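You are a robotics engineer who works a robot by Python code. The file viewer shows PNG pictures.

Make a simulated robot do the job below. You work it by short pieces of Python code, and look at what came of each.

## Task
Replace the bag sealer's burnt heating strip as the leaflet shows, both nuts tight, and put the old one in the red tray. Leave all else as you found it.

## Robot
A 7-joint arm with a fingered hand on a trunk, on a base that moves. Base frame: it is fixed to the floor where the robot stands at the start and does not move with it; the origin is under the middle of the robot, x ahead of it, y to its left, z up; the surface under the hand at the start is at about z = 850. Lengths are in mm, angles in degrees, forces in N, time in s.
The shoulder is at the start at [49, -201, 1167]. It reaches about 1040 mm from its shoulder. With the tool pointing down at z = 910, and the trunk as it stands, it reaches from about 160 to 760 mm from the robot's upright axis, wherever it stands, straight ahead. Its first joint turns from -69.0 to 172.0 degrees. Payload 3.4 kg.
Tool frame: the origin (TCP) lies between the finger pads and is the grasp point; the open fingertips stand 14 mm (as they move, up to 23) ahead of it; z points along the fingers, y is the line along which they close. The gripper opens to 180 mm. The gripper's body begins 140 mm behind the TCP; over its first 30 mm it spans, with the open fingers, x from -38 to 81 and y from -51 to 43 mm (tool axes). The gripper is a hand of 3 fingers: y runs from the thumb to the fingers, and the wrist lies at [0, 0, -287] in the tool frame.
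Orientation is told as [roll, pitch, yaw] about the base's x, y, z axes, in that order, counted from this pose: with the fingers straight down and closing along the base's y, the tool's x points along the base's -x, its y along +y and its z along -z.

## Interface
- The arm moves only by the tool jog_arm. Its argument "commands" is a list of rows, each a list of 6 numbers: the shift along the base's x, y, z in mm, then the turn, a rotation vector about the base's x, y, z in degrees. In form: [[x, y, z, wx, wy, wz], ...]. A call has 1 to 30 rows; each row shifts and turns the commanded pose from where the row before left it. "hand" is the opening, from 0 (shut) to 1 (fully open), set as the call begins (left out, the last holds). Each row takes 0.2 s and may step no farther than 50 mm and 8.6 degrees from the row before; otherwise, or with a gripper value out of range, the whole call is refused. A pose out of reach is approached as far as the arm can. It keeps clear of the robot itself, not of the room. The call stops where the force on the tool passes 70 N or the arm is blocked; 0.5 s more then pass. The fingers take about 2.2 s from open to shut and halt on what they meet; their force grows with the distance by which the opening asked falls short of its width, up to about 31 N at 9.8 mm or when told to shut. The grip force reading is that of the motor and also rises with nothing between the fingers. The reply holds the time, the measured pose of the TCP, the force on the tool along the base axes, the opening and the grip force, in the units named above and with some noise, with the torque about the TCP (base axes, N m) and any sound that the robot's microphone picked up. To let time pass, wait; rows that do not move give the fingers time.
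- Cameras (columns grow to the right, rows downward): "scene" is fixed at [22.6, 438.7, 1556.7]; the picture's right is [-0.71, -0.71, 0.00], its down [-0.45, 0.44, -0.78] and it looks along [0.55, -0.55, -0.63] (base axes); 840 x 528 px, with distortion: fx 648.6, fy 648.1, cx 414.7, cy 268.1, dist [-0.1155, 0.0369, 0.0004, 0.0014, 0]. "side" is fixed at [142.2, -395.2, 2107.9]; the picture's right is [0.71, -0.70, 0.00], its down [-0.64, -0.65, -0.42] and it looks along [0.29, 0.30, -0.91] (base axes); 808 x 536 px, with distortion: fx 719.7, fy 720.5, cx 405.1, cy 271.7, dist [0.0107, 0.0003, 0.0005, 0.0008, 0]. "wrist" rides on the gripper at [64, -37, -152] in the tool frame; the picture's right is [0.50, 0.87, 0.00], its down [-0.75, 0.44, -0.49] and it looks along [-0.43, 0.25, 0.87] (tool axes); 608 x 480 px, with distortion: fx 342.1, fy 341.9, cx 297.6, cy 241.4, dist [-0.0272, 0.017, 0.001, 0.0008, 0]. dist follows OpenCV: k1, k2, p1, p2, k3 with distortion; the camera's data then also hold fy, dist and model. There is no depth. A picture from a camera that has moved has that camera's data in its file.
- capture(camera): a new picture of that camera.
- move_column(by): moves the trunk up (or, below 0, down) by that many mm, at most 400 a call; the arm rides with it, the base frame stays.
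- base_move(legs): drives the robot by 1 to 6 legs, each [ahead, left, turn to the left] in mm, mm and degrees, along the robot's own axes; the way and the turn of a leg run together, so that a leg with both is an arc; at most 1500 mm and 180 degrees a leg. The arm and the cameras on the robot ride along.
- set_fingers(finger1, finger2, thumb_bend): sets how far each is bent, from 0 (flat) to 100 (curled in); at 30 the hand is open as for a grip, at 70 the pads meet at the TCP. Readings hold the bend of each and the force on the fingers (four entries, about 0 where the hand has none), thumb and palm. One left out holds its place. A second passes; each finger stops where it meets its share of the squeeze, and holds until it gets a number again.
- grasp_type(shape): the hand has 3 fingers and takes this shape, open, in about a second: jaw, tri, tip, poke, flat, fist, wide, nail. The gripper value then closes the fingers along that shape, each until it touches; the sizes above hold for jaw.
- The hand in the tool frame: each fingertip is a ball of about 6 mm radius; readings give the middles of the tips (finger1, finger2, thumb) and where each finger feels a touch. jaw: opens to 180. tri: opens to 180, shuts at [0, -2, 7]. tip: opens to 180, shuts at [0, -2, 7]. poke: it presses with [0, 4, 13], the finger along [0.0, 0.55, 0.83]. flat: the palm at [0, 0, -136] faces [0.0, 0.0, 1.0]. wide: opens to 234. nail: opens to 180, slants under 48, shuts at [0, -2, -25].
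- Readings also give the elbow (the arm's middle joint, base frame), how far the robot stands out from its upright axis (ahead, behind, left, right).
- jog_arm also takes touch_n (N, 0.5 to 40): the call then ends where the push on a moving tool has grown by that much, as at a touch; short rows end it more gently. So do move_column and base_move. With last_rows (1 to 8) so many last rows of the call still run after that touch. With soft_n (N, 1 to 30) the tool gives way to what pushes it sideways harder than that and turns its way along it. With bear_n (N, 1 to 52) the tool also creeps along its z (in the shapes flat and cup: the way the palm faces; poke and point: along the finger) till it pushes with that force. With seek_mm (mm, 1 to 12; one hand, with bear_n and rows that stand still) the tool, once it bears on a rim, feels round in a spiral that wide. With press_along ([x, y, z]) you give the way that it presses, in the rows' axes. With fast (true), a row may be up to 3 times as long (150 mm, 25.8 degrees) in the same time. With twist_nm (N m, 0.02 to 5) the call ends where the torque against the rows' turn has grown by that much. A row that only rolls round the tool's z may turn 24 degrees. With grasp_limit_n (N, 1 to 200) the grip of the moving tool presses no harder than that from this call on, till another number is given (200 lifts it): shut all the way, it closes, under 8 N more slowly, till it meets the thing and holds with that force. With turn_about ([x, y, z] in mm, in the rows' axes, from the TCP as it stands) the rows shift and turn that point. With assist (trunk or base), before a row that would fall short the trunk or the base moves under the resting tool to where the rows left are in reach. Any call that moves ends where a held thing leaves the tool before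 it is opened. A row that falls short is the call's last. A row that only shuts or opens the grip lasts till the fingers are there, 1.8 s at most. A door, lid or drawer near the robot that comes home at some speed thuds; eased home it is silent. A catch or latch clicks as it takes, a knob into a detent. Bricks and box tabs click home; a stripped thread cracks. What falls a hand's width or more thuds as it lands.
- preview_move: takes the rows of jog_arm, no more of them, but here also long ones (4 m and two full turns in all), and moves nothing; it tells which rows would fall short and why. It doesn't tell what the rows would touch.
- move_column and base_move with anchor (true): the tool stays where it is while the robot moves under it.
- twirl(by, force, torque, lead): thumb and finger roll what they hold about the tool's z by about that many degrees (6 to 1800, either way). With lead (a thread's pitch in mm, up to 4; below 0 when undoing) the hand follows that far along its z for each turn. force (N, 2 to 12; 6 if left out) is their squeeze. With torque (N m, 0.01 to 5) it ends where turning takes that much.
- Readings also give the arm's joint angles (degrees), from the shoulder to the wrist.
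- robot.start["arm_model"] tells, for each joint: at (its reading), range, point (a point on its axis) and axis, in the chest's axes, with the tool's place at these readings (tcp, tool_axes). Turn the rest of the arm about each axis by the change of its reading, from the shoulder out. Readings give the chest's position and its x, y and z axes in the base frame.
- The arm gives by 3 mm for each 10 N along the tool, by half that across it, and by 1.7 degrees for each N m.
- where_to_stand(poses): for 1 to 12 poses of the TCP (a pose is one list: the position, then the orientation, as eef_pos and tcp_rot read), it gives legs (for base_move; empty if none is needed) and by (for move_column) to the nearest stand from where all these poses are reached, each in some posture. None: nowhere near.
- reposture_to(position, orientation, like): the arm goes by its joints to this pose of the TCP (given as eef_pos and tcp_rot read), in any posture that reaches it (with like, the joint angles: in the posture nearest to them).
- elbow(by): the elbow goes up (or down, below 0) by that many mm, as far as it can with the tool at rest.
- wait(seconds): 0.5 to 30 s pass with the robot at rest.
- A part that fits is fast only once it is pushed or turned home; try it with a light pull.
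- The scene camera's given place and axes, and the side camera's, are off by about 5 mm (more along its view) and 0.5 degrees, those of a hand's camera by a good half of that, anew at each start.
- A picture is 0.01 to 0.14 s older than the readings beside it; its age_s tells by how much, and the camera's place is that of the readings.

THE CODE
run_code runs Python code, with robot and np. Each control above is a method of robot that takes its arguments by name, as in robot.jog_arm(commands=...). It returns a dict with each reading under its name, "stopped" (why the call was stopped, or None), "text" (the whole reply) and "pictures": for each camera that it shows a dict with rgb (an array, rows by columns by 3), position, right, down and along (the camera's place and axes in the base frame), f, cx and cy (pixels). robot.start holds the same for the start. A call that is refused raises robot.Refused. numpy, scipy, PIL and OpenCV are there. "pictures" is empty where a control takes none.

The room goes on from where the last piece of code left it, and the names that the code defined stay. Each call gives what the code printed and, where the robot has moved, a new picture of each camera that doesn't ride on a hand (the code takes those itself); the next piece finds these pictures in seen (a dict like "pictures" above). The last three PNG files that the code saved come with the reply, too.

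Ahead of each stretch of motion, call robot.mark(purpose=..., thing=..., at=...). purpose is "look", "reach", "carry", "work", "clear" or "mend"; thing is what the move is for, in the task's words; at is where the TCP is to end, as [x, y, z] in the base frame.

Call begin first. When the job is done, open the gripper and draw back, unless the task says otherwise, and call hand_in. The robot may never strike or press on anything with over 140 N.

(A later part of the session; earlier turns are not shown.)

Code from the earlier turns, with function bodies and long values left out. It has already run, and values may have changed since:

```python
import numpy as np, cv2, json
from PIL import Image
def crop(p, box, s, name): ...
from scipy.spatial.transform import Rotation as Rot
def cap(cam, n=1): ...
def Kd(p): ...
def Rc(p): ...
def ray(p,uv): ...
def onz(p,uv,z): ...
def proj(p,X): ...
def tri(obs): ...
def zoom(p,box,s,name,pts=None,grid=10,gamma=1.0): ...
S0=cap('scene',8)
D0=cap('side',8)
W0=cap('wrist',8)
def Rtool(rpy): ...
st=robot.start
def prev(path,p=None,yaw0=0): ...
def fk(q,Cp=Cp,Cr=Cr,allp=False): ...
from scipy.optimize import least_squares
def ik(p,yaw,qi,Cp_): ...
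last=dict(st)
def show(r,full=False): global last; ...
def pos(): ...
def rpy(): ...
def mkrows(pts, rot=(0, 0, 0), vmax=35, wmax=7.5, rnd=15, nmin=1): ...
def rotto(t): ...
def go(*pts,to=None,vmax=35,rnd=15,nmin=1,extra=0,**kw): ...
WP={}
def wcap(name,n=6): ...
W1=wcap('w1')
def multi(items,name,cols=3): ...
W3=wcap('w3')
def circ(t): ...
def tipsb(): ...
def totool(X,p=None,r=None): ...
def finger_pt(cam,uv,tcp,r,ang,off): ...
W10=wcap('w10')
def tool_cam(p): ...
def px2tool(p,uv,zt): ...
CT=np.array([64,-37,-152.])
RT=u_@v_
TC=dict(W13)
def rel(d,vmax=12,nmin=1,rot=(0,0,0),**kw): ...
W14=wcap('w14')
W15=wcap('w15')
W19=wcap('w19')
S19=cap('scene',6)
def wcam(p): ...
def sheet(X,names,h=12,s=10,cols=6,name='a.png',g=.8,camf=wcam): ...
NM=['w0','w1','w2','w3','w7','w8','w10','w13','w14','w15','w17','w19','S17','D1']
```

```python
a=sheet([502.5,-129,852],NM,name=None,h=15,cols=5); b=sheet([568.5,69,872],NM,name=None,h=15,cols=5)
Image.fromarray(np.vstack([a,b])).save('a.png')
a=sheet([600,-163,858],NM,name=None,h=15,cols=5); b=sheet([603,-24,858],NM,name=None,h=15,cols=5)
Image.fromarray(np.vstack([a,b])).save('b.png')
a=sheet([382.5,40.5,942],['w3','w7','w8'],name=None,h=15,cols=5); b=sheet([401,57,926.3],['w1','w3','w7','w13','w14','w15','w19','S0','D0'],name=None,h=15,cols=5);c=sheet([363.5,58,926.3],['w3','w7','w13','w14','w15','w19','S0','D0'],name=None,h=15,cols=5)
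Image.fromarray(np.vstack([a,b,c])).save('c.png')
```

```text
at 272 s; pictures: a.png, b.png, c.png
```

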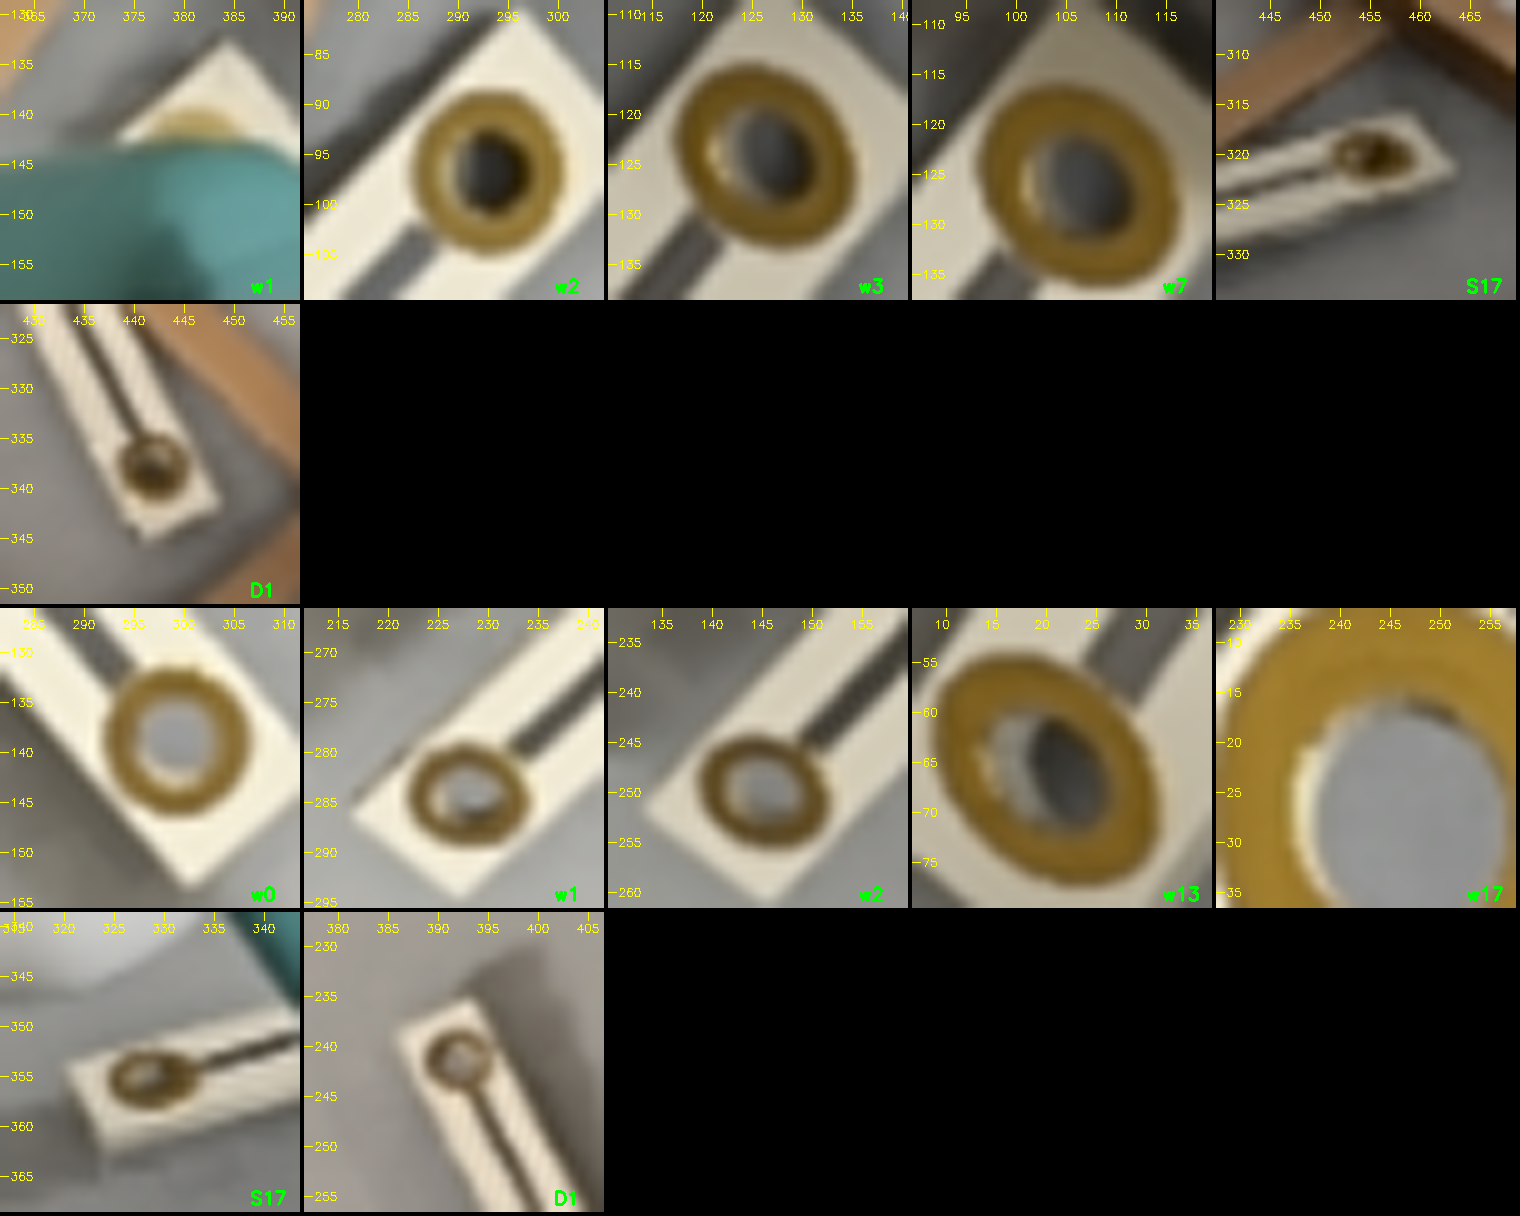

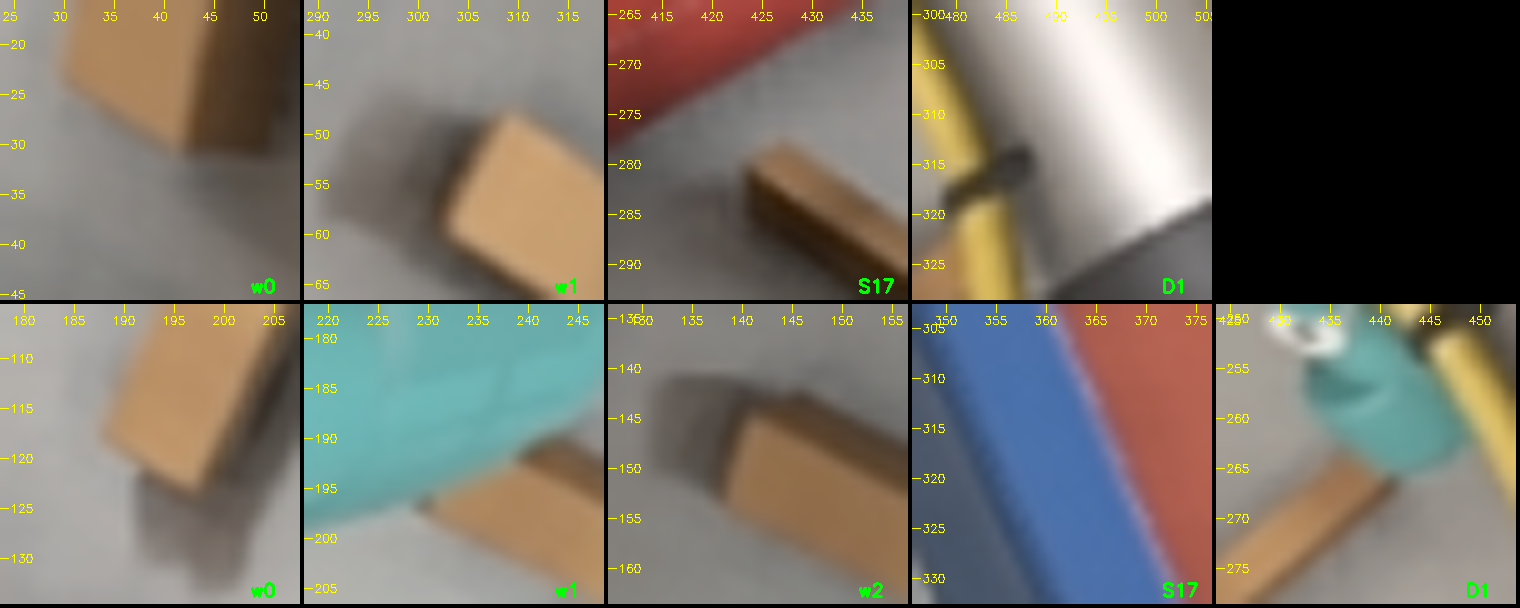

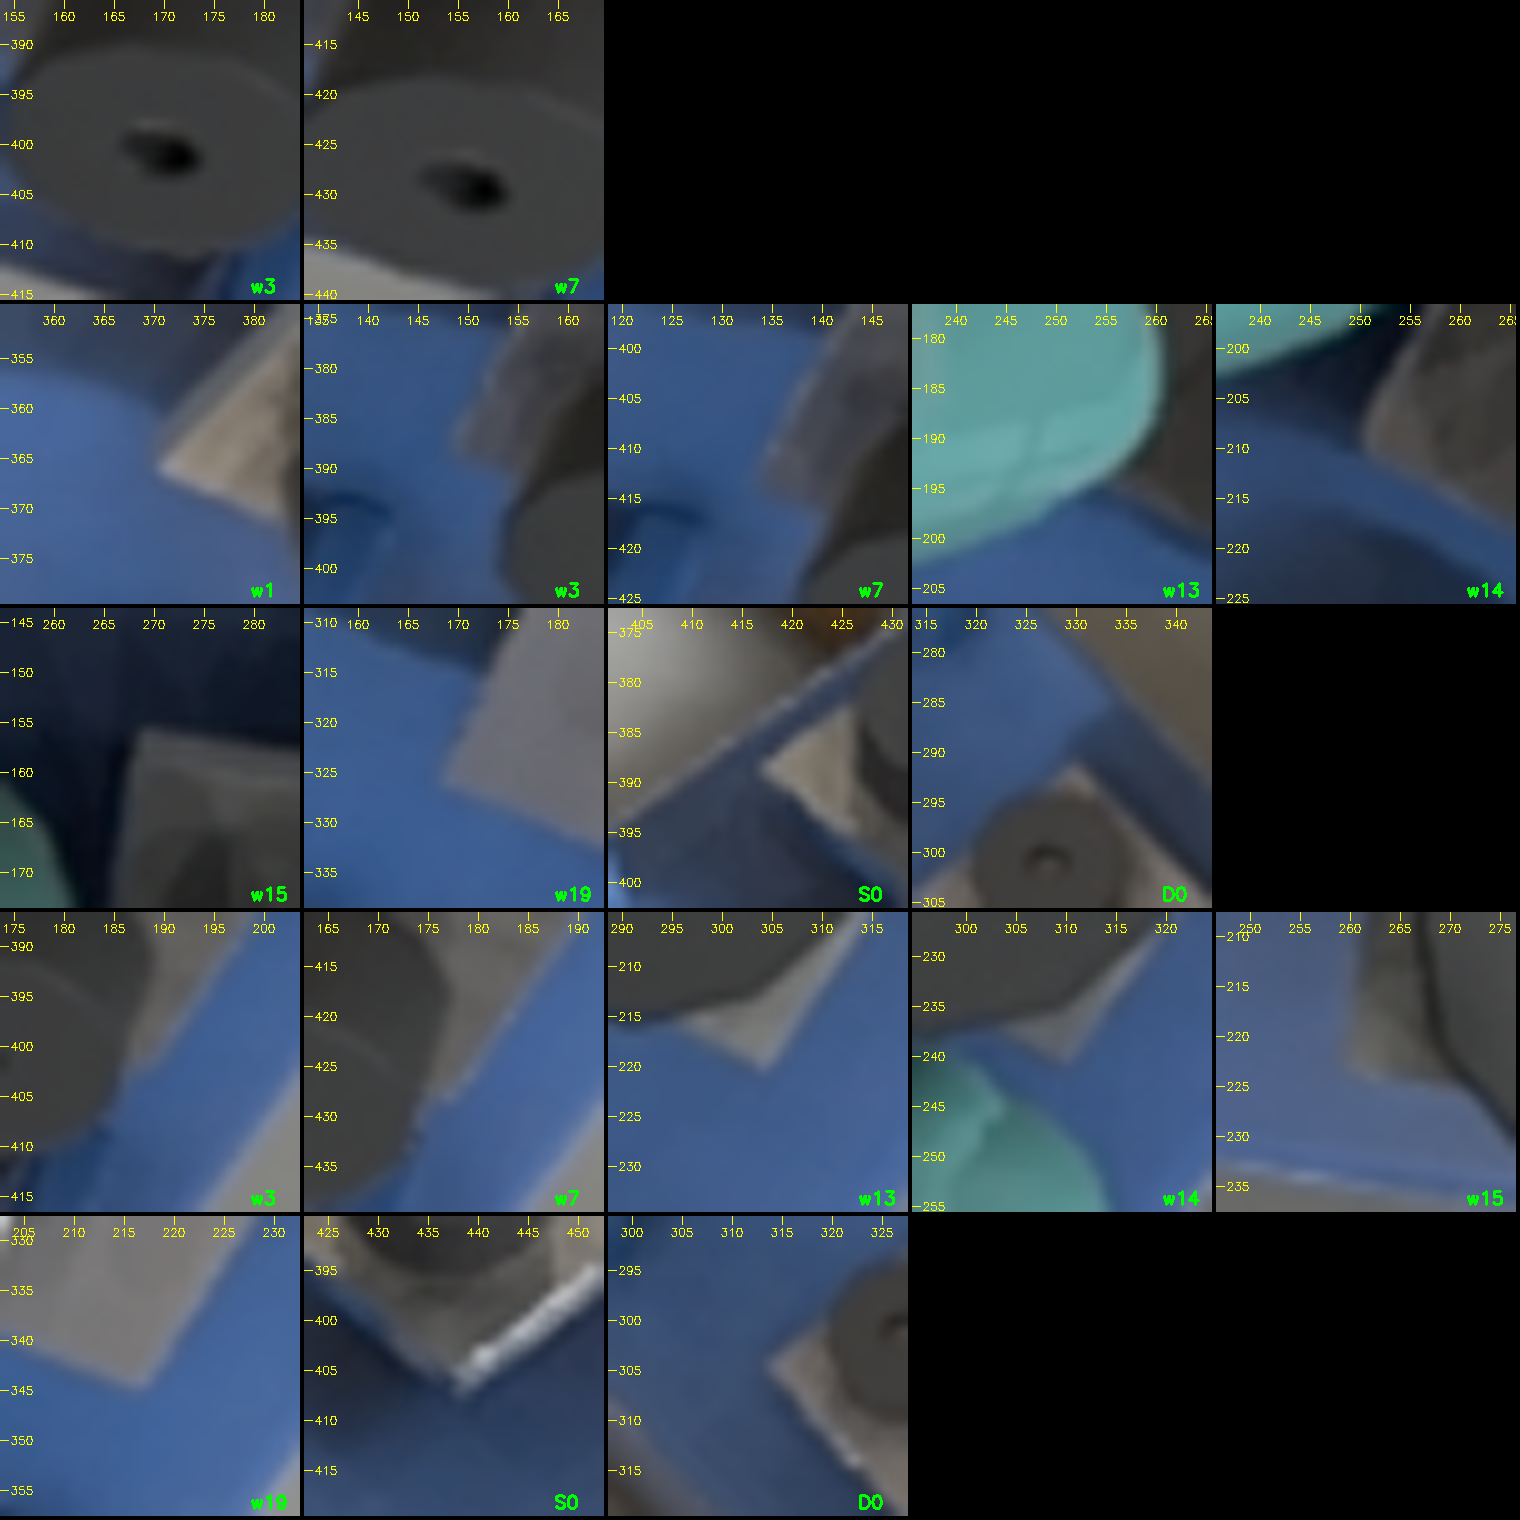

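```python
O={
'nutB':{'S':(543,303.7),'D':(408.6,387.3),'w1':(576.9,210.5),'w2':(484.2,151.4),'w3':(297.8,197.2),'w5':(298.7,215.2)},
'nutA':{'S':(437,381.7),'D':(327.2,301),'w1':(398.3,374.3),'w2':(319.3,343.4),'w13':(291.6,192.9),'w14':(296.6,213.3),'w3':(169.7,400.5),'w7':(155.6,429)},
'eyeH':{'S':(328.9,355.3),'D':(392,241.3),'w0':(299.3,138.9),'w1':(228,284.2),'w2':(145.1,249.9),'w13':(20.2,65.9),'w17':(246,27.2)},
'eyeL':{'S':(455.2,320.2),'D':(441.9,337.8),'w2':(292.9,96.8),'w3':(126.3,124.2),'w7':(106.3,126.2)},
'rRn_a':{'w1':(449.3,143),'w2':(364.6,90.5),'w3':(202.6,117),'w7':(190.2,119),'w8':(258.9,42.8),'w10':(263.7,45),'S':(493.6,323.4),'D':(436.5,369)},
'rRn_b':{'w1':(442,152.2),'w2':(358.3,101.6),'w3':(197.5,129.7),'w7':(184.3,132.7),'w8':(243,45.4),'w10':(249.2,47.5),'S':(490.2,325.5),'D':(432.2,364.6)},
'rLn_a':{'w1':(359.4,255.5),'w2':(283.7,218.8),'w3':(143,256.7),'w7':(128,269),'w8':(46.7,84.8),'w10':(72,82.4),'w13':(239,15.3),'w14':(236.9,12.3),'w15':(412.3,58.7),'S':(428.7,369.5),'D':(384,315)},
'rLn_b':{'w1':(353.9,262.3),'w2':(279,226.8),'w3':(139.7,264.4),'w7':(124.8,278.2),'w8':(34.3,87.5),'w10':(59.6,85),'w13':(232.7,31.5),'w14':(230,29.9),'w15':(397.7,56),'S':(424.5,372.4),'D':(380.2,311)},
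'rRf_a':{'w0':(29.4,23.7),'w1':(309,47.4),'S':(427.2,277.9)},
'rRf_b':{'w0':(42.2,31.2),'w1':(302.5,59.6),'S':(423,280.2)},
'rLf_a':{'w0':(187.6,118),'w2':(141,144)},
'rLf_b':{'w0':(197.2,123.5),'w2':(138,153.3),'w1':(228.8,197)},
'screw':{'w1':(552.8,129.8),'w2':(475.8,76.4),'w3':(330.3,100.1),'w7':(332.5,99.9),'w8':(361.7,147.2),'w10':(357,140.2),'D':(427,421)},
'tab1':{'w1':(567.6,126.2),'w2':(492,73.3),'w3':(350.2,96.3),'w7':(355,95.3),'w10':(370,152),'D':(426,429.8)},
'frA1':{'w1':(370.3,366),'w3':(148.5,388),'w7':(134,414),'w14':(250.2,210.3),'S':(416.8,388.6),'D':(329.8,291)},
'frA2':{'w3':(188,403),'w7':(176.8,429),'w13':(304.3,220.7),'w14':(310,241),'S':(438.3,406.4),'D':(313.5,304.4)},
'frB1':{'w1':(565,173),'w3':(284.5,148.5),'D':(424.3,390.4),'w10':(318.6,147.3)},
'frB2':{'S':(559,313),'D':(407.6,405.4),'w2':(510.8,139.3),'w8':(329,223.7)},
}
HELD={'w9':(295.2,213.6),'w10':(295,214.3),'w11':(295.2,213.1),'w16':(295,212.2),'w17':(296.2,213.1)}
def dcam(p,d):
    c=dict(p); R=Rc(p)@Rot.from_rotvec(np.radians(d[3:6])).as_matrix().T
    c.update(position=np.array(p['position'])+d[:3],right=R[0],down=R[1],along=R[2]); return c
TC0=dict(TC); TC0['position']=CT.copy()
def pose_of(p):
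    T1=Rtool(p['rpy']); T2=Rc(p).T@RT
    T=Rot.from_matrix(np.array([T1,T2])).mean().as_matrix()
    return (p['tcp']+np.array(p['position'])-T2@CT)/2,T
def wc(tc,tcp,T):
    R=Rc(tc)@T.T; c=dict(tc); c.update(position=tcp+T@tc['position'],right=R[0],down=R[1],along=R[2]); return c
def bundle(O,HELD):
    pn=list(O); wn=sorted({k for o in O.values() for k in o if k[0]=='w'})
    base={n:pose_of(WP[n]) for n in wn}
    FX={'S':{k:v for k,v in S0.items() if k!='rgb'},'D':{k:v for k,v in D0.items() if k!='rgb'}}
    X0=[tri([((FX[k] if k in FX else wc(TC,*base[k])),uv) for k,uv in O[n].items()])[0] for n in pn]
    x0=np.r_[np.zeros(18+6*len(wn)),np.ravel(X0),2.5]
    def un(x):
        tc=dcam(TC0,x[:6]); C={'S':dcam(FX['S'],x[6:12]),'D':dcam(FX['D'],x[12:18])}; PS={}
        for i,n in enumerate(wn):
            d=x[18+6*i:24+6*i]; PS[n]=(base[n][0]+d[:3],Rot.from_rotvec(np.radians(d[3:])).as_matrix()@base[n][1]); C[n]=wc(tc,*PS[n])
        return tc,C,PS,x[18+6*len(wn):-1].reshape(-1,3)
    def f(x):
        tc,C,PS,X=un(x); r=[]
        for k,c in C.items():
            idx=[i for i,n in enumerate(pn) if k in O[n]]
            r.append(((proj(c,X[idx])-np.array([O[pn[i]][k] for i in idx]))/0.4).ravel())
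        h=proj(tc,[0,0,x[-1]])[0]
        r.append(((np.array(list(HELD.values()))-h)/1.2).ravel()); r.append([(x[-1]-2.3)/0.7])
        r.append(x[:6]/np.array([3,3,3,.3,.3,.3])); r.append(x[6:18]/np.array([5,5,5,.5,.5,.5]*2))
        r.append(x[18:18+6*len(wn)]/np.array([.7,.7,.7,.12,.12,.12]*len(wn)))
        return np.concatenate(r)
    s=least_squares(f,x0,loss='soft_l1',f_scale=2)
    tc,C,PS,X=un(s.x)
    print('cost',s.cost,len(s.fun)-len(s.x),'mounts',s.x[:18].reshape(3,6),'zheld',s.x[-1])
    for i,n in enumerate(wn): print(n,s.x[18+6*i:24+6*i])
    for n,x in zip(pn,X): print(n,x,{k:round(float(np.linalg.norm(proj(C[k],x)[0]-uv)),1) for k,uv in O[n].items()})
    return tc,C,PS,dict(zip(pn,X))
TCb,CB,PSb,XB=bundle(O,HELD)
print(np.linalg.norm(XB['nutA']-XB['nutB']),np.linalg.norm(XB['eyeH']-XB['eyeL']))
```

```text
cost 41.33929822719556 172 mounts [[-2.04  2.21  1.2  -0.25 -0.04  0.  ]
 [ 2.72  0.9   2.43  0.11  0.1  -0.36]
 [ 2.11  0.7  -6.12  0.09  0.1  -0.02]] zheld 2.1534751396011407
w0 [-0.08  0.01  0.57 -0.05  0.   -0.08]
w1 [ 0.3  -0.24 -0.02 -0.01 -0.01  0.04]
w10 [ 0.51 -0.22 -0.37 -0.04 -0.04 -0.03]
w13 [-0.16  0.4   0.05  0.03 -0.02  0.05]
w14 [-0.67  0.65  0.13  0.01  0.04 -0.03]
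w15 [-0.18  0.04  0.05 -0.    0.01 -0.  ]
w17 [ 0.17 -0.74  0.01  0.    0.   -0.01]
w2 [-0.01  0.52 -0.1  -0.05 -0.01  0.02]
w3 [-0.26  0.96  0.33  0.09  0.08  0.07]
w5 [ 0.17 -0.04 -0.05 -0.   -0.    0.  ]
w7 [-0.09 -0.14 -0.08  0.01 -0.06  0.01]
w8 [ 0.18 -1.55 -0.42 -0.06  0.01 -0.04]
nutB [ 373.4  -169.16  943.12] {'S': 0.3, 'D': 0.7, 'w1': 0.1, 'w2': 0.1, 'w3': 0.2, 'w5': 0.0}
nutA [381.67  40.63 942.78] {'S': 0.3, 'D': 0.1, 'w1': 0.3, 'w2': 0.1, 'w13': 0.1, 'w14': 0.2, 'w3': 0.1, 'w7': 0.1}
eyeH [566.25  69.92 874.16] {'S': 0.0, 'D': 0.3, 'w0': 0.2, 'w1': 0.2, 'w2': 0.2, 'w13': 0.0, 'w17': 0.1}
eyeL [ 499.53 -128.41  854.22] {'S': 0.3, 'D': 0.3, 'w2': 0.2, 'w3': 0.1, 'w7': 0.2}
rRn_a [ 448.67 -161.98  860.04] {'w1': 0.3, 'w2': 0.3, 'w3': 0.6, 'w7': 0.3, 'w8': 0.3, 'w10': 0.4, 'S': 0.6, 'D': 0.7}
rRn_b [ 449.05 -152.14  861.21] {'w1': 0.2, 'w2': 0.2, 'w3': 0.2, 'w7': 0.3, 'w8': 0.3, 'w10': 0.2, 'S': 0.3, 'D': 0.1}
rLn_a [454.24 -21.99 860.29] {'w1': 0.2, 'w2': 0.2, 'w3': 0.2, 'w7': 0.8, 'w8': 0.9, 'w10': 0.1, 'w13': 0.4, 'w14': 0.2, 'w15': 0.3, 'S': 0.5, 'D': 0.5}
rLn_b [454.39 -12.2  860.38] {'w1': 0.4, 'w2': 0.3, 'w3': 0.1, 'w7': 0.1, 'w8': 0.5, 'w10': 0.2, 'w13': 0.4, 'w14': 0.2, 'w15': 0.3, 'S': 0.4, 'D': 0.1}
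rRf_a [ 597.94 -167.67  859.84] {'w0': 0.2, 'w1': 0.2, 'S': 0.0}
rRf_b [ 598.23 -157.61  860.23] {'w0': 0.1, 'w1': 0.1, 'S': 0.2}
rLf_a [603.98 -28.03 858.88] {'w0': 0.0, 'w2': 0.0}
rLf_b [604.13 -18.27 859.25] {'w0': 0.1, 'w2': 0.2, 'w1': 0.4}
screw [ 371.48 -216.17  856.23] {'w1': 0.1, 'w2': 0.1, 'w3': 0.1, 'w7': 0.1, 'w8': 0.1, 'w10': 0.1, 'D': 0.3}
tab1 [ 359.45 -225.31  852.91] {'w1': 0.1, 'w2': 0.3, 'w3': 0.2, 'w7': 0.2, 'w10': 0.3, 'D': 0.2}
frA1 [400.9   57.18 927.09] {'w1': 0.2, 'w3': 0.4, 'w7': 0.5, 'w14': 0.3, 'S': 0.4, 'D': 0.2}
frA2 [363.48  58.51 927.87] {'w3': 0.3, 'w7': 0.5, 'w13': 0.1, 'w14': 0.4, 'S': 0.9, 'D': 0.2}
frB1 [ 391.18 -186.48  927.52] {'w1': 0.1, 'w3': 0.3, 'D': 0.4, 'w10': 0.2}
frB2 [ 353.77 -185.12  928.19] {'S': 0.4, 'D': 0.3, 'w2': 0.2, 'w8': 0.1}
209.96079761051496 210.2000576762802
at 272 s; pictures: none, as the robot has not moved
```

```python
def W(p): 
    c=wc(TCb,*pose_of(p)); c['rgb']=p['rgb']; return c
def Sc(p): c=dict(CB['S']); c['rgb']=p['rgb']; return c
def Dc(p): c=dict(CB['D']); c['rgb']=p['rgb']; return c
c=W(W19); print(pose_of(W19)[0])
print('stud B top',onz(c,(387.6,11.2),941),'hole',onz(c,(381,13.5),927.7))
for uv in [(325.5,28),(391.7,73.3),(168.5,326),(217,344.8),(183.5,293.5),(235.7,315.7)]: print(onz(c,uv,927.7))
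print('stud top tri',tri([(c,(387.6,11.2)),(CB['w3'],(297.5,195.7)),(CB['w5'],(298.0,213.2)),(CB['w2'],(482.6,150.7))]))
SB=np.array([373.4,-169.16]); SA=np.array([381.67,40.63]); U=(SA-SB)/np.linalg.norm(SA-SB); N=np.array([U[1],-U[0]]); MID=(SA+SB)/2
YAW=np.degrees(np.arctan2(U[1],U[0])); print(YAW,MID)
tgt=np.r_[MID-14*U-8*N,932.3]; print(tgt)
d=tgt-pose_of(W19)[0]; print(d)
rel(d,touch_n=5,rot=rotto((0,0,YAW)))
W20=wcap('w20'); print(pose_of(W20)[0])
show(robot.jog_arm(commands=[[0]*6]*3,hand=0.0,grasp_limit_n=12),True)
W21=wcap('w21'); S21=cap('scene',6)
zoom(W21,(120,0,480,380),3,'a.png',grid=20); zoom(S21,(450,290,580,400),8,'b.png')
```

```text
[368.39 -76.05 958.95]
stud B top [ 373.9  -168.87  941.  ] hole [ 373.89 -169.09  927.7 ]
[ 393.03 -152.66  927.7 ]
[ 355.49 -151.39  927.7 ]
[401.32  56.92 927.7 ]
[363.73  58.2  927.7 ]
[401.12  23.58 927.7 ]
[362.41  25.32 927.7 ]
stud top tri (array([ 373.64, -169.06,  940.92]), [0.3, 0.22, 0.09, 0.18])
87.74254786467478 [377.53 -64.27]
[368.99 -77.94 932.3 ]
[  0.6   -1.88 -26.65]
t 273.1 pos [367.0, -77.6, 932.2] rot [0.0, -0.1, 87.8] F [0.0, -0.1, -0.4] T [-0.01, 0.01, 0.01] w 67.3 g 0.0 stopped None
   tips [[34.6, 19.8, 7.5], [-34.9, 19.3, 7.2], [-0.8, -40.4, 7.6]] ff [0.0, 0.0, 0.0, 0.1, 0.0, 0.0]
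   >> joints allow a turn about the tool's z of: [260.0, -80.0]
[367.87 -78.03 932.58]
time_s: 274.9
eef_pos: [366.6, -77.8, 931.9]
tcp_rot: [0.1, 0.0, 87.8]
force: [-0.6, 0.2, 0.0]
mean force: [-0.24, -0.31, 0.03]
ft_torque: [0.02, 0.01, -0.03]
width: 45.1
gripper_force: 12.3
shape: tip
bend: [65.0, 64.0, 58.0]
finger forces: [6.6, 5.4, 0.0, 0.0, 10.9, 0.0]
fingertips: [[12.7, 13.5, 4.9], [-16.4, 14.0, 4.7], [0.2, -32.5, 7.0]]
touch: [[13.1, 9.8, 5.1], [-16.4, 9.4, 5.0], [0.2, -28.0, 7.2]]
joint angles: [94.3, 40.3, -79.0, 130.9, 95.9, -98.5, -86.9]
elbow: [272.7, -423.7, 1166.6]
joints allow a turn about the tool's z of: [260.0, -80.0]
trunk travel left (down, up): [-276.0, 267.0]
robot x, y, heading: [-93.3, 1.9, -0.0]
stands out: [539.0, 265.0, 238.0, 503.0]
chest position: [-57.3, -4.5, 1166.5]
chest axes: [[0.9951, 0.0003, -0.0993], [0.0001, 1.0, 0.0038], [0.0993, -0.0037, 0.9951]]
at 275 s; pictures: scene, side, a.png, b.png
```

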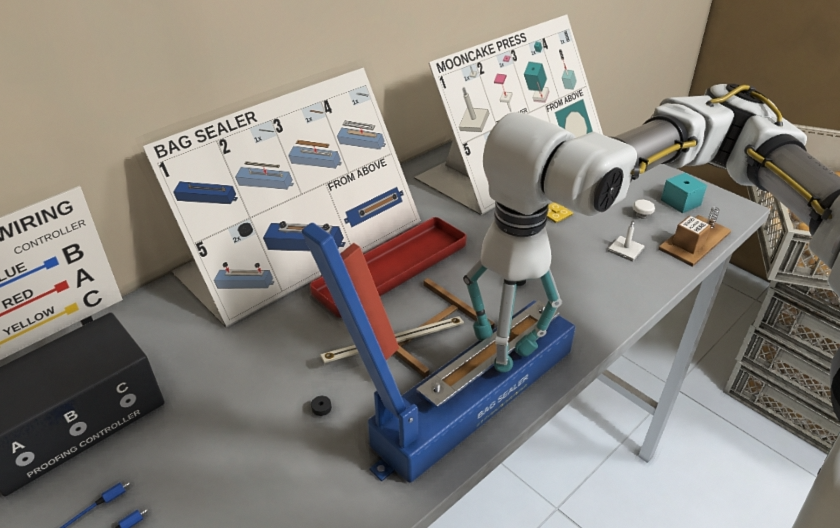

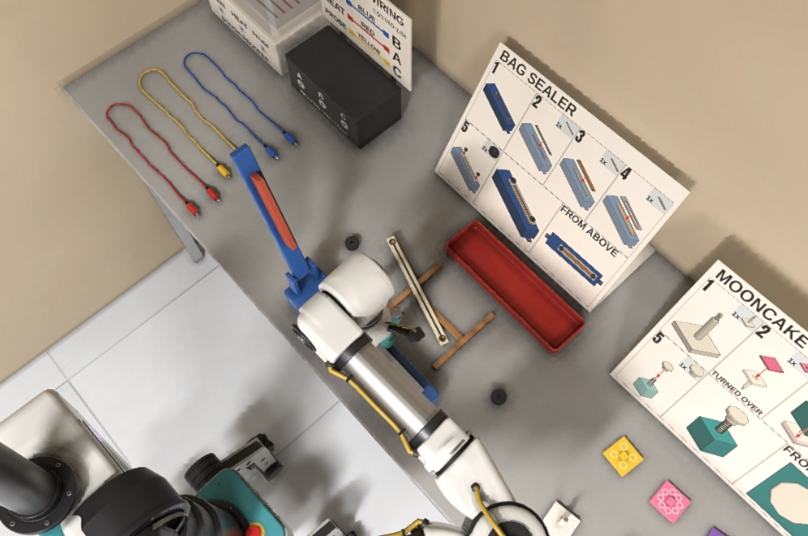

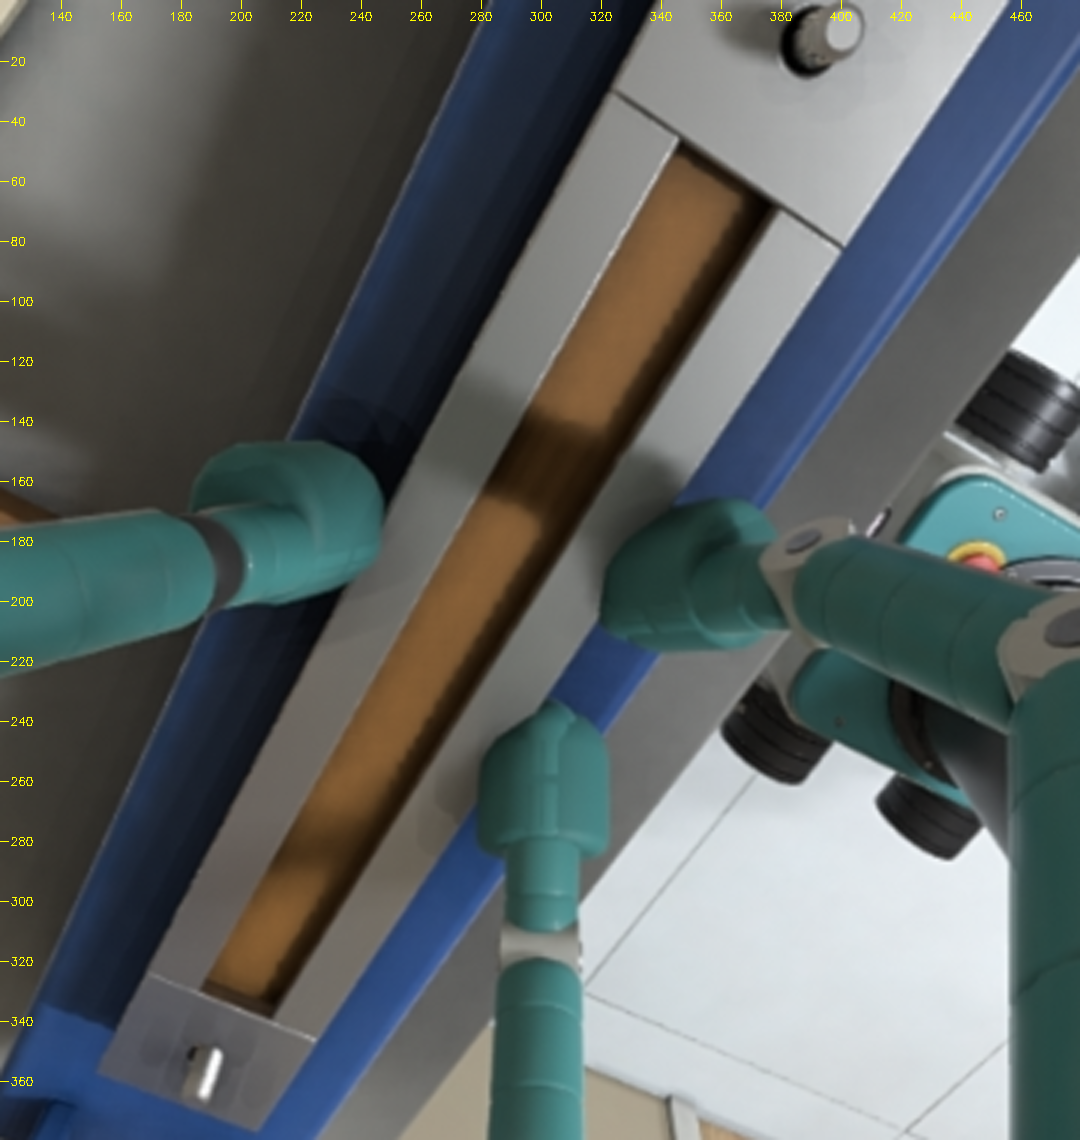

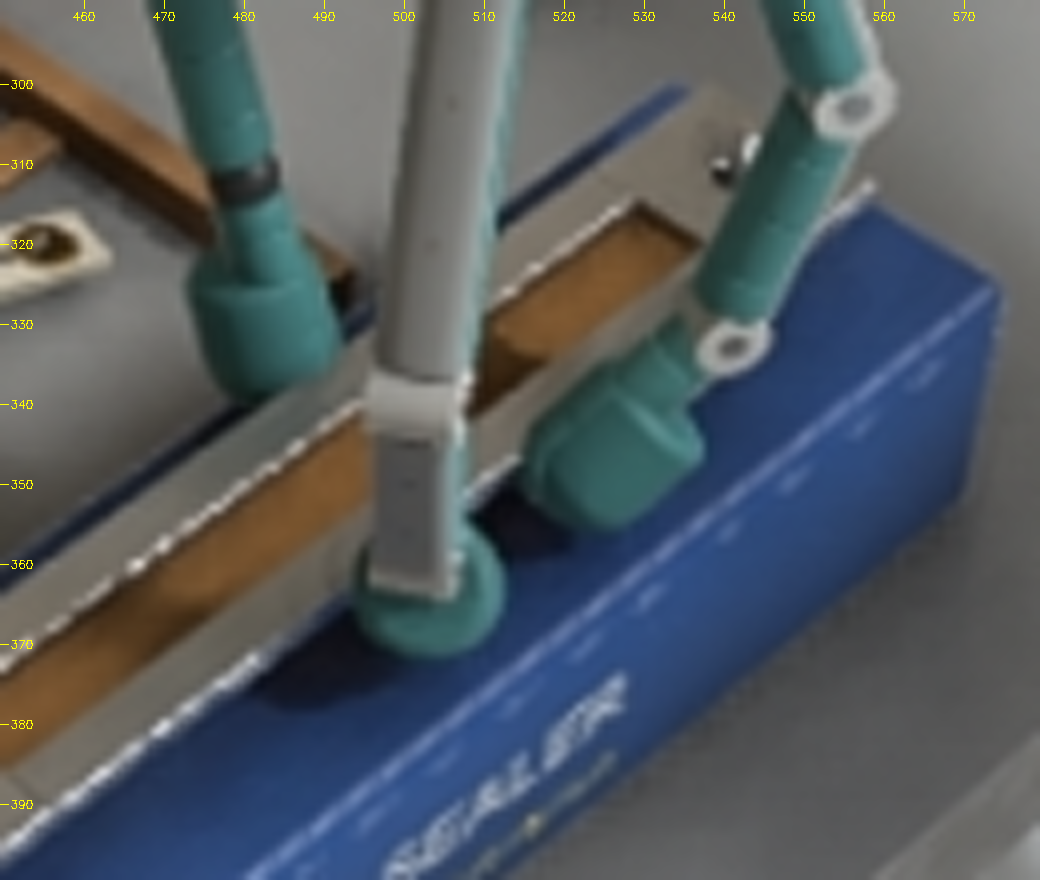

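```python
robot.mark(purpose='carry',thing='frame',at=[463,-100,866])
show(robot.jog_arm(commands=[[0,0,2,0,0,0],[0,0,3,0,0,0]]+[[0,0,4,0,0,0]]*5+[[0]*6]*2,touch_n=7))
W22=wcap('w22'); S22=cap('scene',6); D22=cap('side',6)
zoom(W22,(120,0,480,380),3,'a.png',grid=20); zoom(S22,(410,270,580,420),7,'b.png')
```

```text
t 277.7 pos [368.7, -76.1, 956.6] rot [0.0, 0.0, 87.8] F [-0.1, -1.0, -0.9] T [-0.01, 0.02, 0.04] w 42.8 g 12.5 stopped None
   tips [[8.9, 11.8, 3.3], [-12.4, 11.5, 3.8], [-0.4, -32.7, 7.0]] ff [8.6, 6.2, 0.0, 0.0, 14.9, 0.0]
   >> mean force: [0.1, -0.29, -0.75]
   >> touch: [[9.2, 9.3, 4.2], [-12.1, 8.0, 3.6], [0.3, -30.7, 8.0]]
   >> joints allow a turn about the tool's z of: [260.0, -80.0]
at 278 s; pictures: scene, side, a.png, b.png
```

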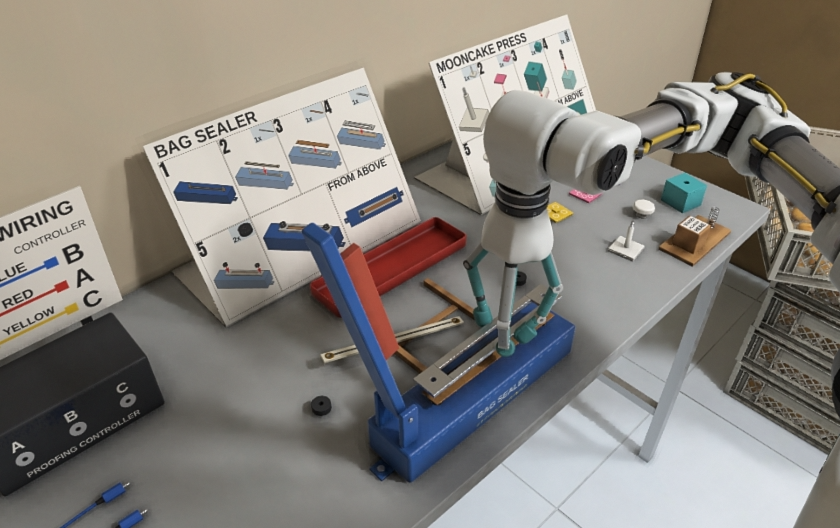

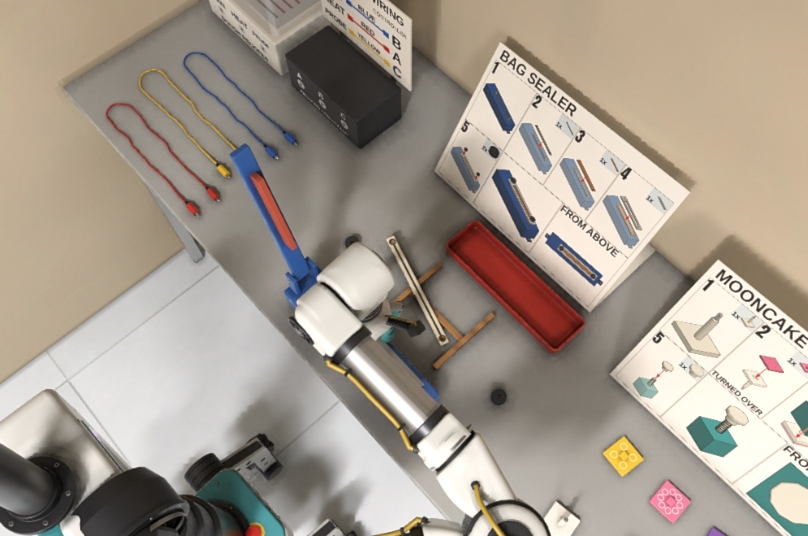

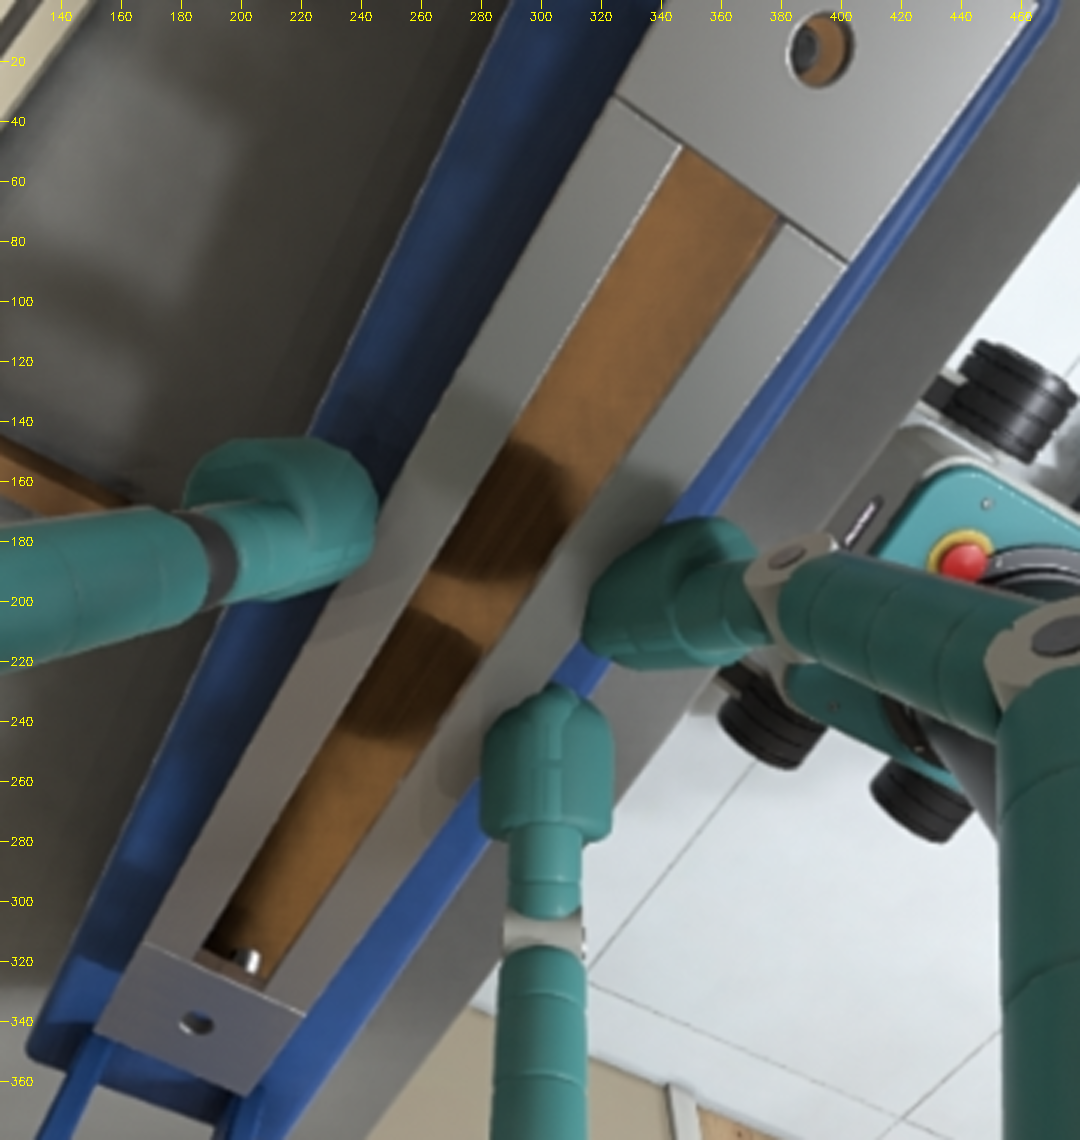

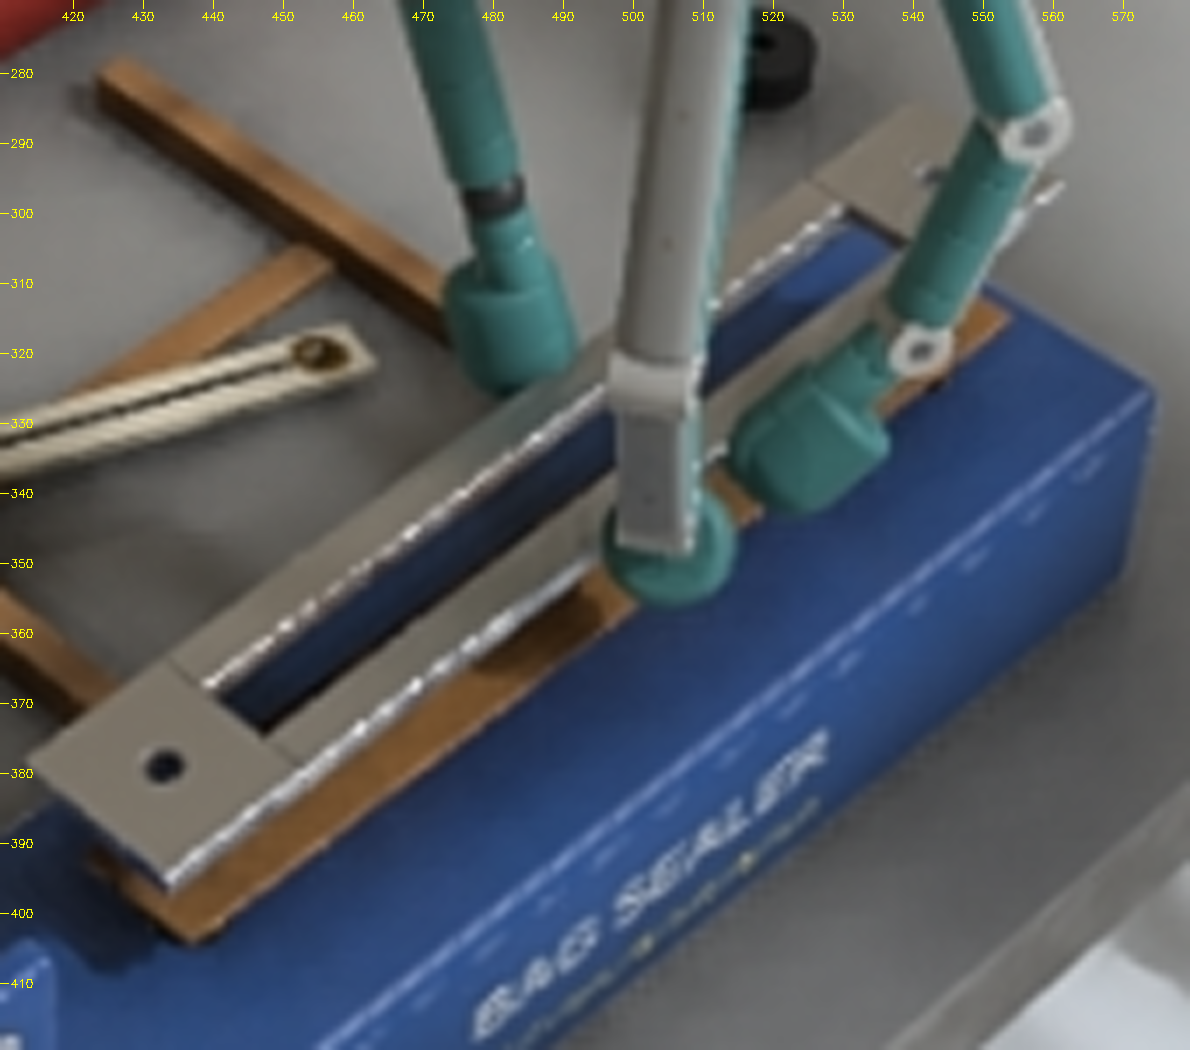

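```python
multi([(W22,(365,50),50,7,None,.8),(W22,(188,335),44,8,None,.8),(W21,(365,50),50,7,None,.8),(W21,(188,345),44,8,None,.8)],'a.png',cols=2)
```

```text
at 278 s; pictures: a.png
```

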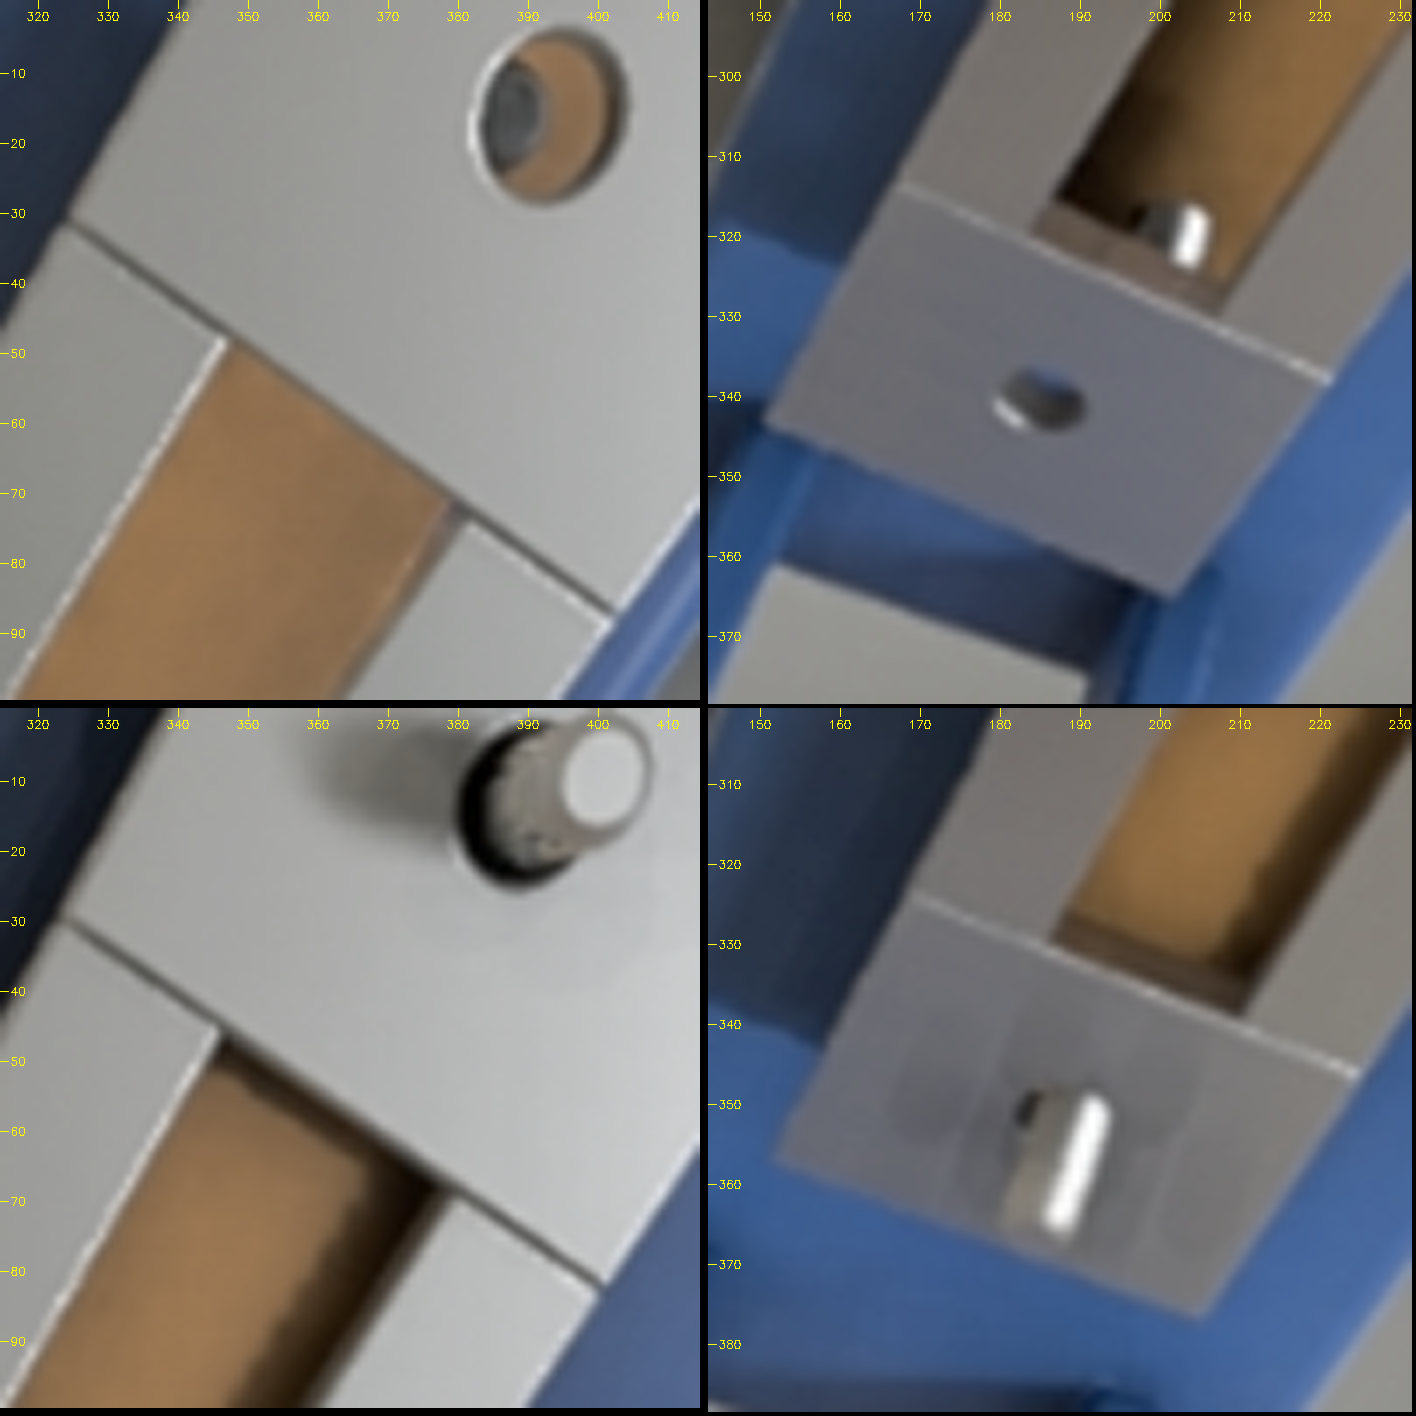

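```python
def Rpart(yaw,pitch,roll):
    # part axes: x along the length (toward stud A), y toward the near side, z up
    return Rot.from_euler('ZYX',[yaw,pitch,roll],degrees=True).as_matrix()
def fitpose(obs,x0,prior=None):
    def f(x):
        R=Rpart(*x[3:]); r=[((proj(c,x[:3]+R@np.array(P,float))[0]-uv)/0.4) for c,P,uv in obs]
        if prior is not None: r.append((x-np.array(x0))/np.array(prior))
        return np.concatenate(r)
    s=least_squares(f,np.array(x0,float),loss='soft_l1',f_scale=2)
    try: sd=np.sqrt(np.diag(np.linalg.inv(s.jac.T@s.jac)))
    except Exception: sd=None
    print('pose',s.x,'sd',sd,'res',np.round(np.linalg.norm(s.fun[:2*len(obs)].reshape(-1,2),axis=1)*.4,1))
    return s.x
FP={'hB':(-105,0,0),'hA':(105,0,0),'sBf':(-88,-19,0),'sBn':(-88,19,0),'iBf':(-88,-8,0),'iBn':(-88,8,0),'sAf':(88,-19,0),'sAn':(88,19,0),'iAf':(88,-8,0),'iAn':(88,8,0),'eAf':(122,-19,0),'eAn':(122,19,0),'eBf':(-122,-19,0),'eBn':(-122,19,0)}
o22={'hB':(393,16.2),'hA':(184.9,340.4),'sBf':(323.3,30.7),'sBn':(403.2,87.5),'iBf':(347.5,47.8),'iBn':(380.3,71.5),'sAf':(166.7,313),'sAn':(221.8,338),'iAf':(183,320.4),'iAn':(206.5,331),'eAf':(150,343.3),'eAn':(201.5,365.6)}
c=W(W22); cs=Sc(S22)
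x22=fitpose([(c,FP[k],uv) for k,uv in o22.items()],[377,-64,950,87.7,0,0])
x22b=fitpose([(c,FP[k],uv) for k,uv in o22.items()]+[(cs,FP['hA'],(433.1,378.9)),(cs,FP['eAf'],(413.3,378.5)),(cs,FP['eAn'],(433.7,396.6)),(cs,FP['hB'],(543.3,294.5))],[377,-64,950,87.7,0,0])
o21={'sBf':(323,29.3),'sBn':(401.7,82.7),'iBf':(346.5,45.2),'iBn':(379.5,67.5),'sAf':(168,323.3),'sAn':(225.3,346.3),'eAf':(151.5,357),'eAn':(205.5,377)}
x21=fitpose([(W(W21),FP[k],uv) for k,uv in o21.items()],[377,-64,930,87.7,0,0])
print(pose_of(W22)[0])
print('cover corners',onz(cs,(437,404),923),onz(cs,(421.7,392.5),923),onz(cs,(553.7,315),923))
c1=CB['w1']; print('tray near edge',[onz(c1,uv,870) for uv in [(294,0),(226,146)]],[onz(CB['w2'],uv,870) for uv in [(155,2),(107,140)]])
print('body far edge',[onz(CB['w3'],uv,910) for uv in [(268,97),(243,145),(165,288)]])
```

```text
pose [381.27 -61.28 952.19  86.44   3.95   2.27] sd [0.08 0.08 0.36 0.05 0.21 0.45] res [0.5 0.4 0.5 0.7 0.1 0.6 0.1 0.2 0.1 0.4 0.1 0.1]
pose [381.31 -61.25 952.75  86.51   4.28   2.06] sd [0.08 0.07 0.31 0.05 0.18 0.45] res [0.7 0.5 0.5 0.6 0.1 0.8 0.2 0.1 0.2 0.3 0.3 0.4 0.9 1.3 1.5 1.4]
pose [378.53 -63.42 928.65  87.71   0.53   0.61] sd [0.1  0.09 0.44 0.06 0.25 0.47] res [0.6 0.5 0.2 0.4 0.5 0.3 0.3 0.2]
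[368.56 -76.8  957.32]
cover corners [368.52  54.36 923.  ] [394.91  54.49 923.  ] [ 359.77 -180.77  923.  ]
tray near edge [array([ 622.62, -188.99,  870.  ]), array([625.35, -66.57, 870.  ])] [array([ 620.43, -140.04,  870.  ]), array([628.4 , -22.24, 870.  ])]
body far edge [array([ 411.67, -204.2 ,  910.  ]), array([ 413.19, -171.91,  910.  ]), array([422.29, -41.69, 910.  ])]
at 278 s; pictures: none, as the robot has not moved
```

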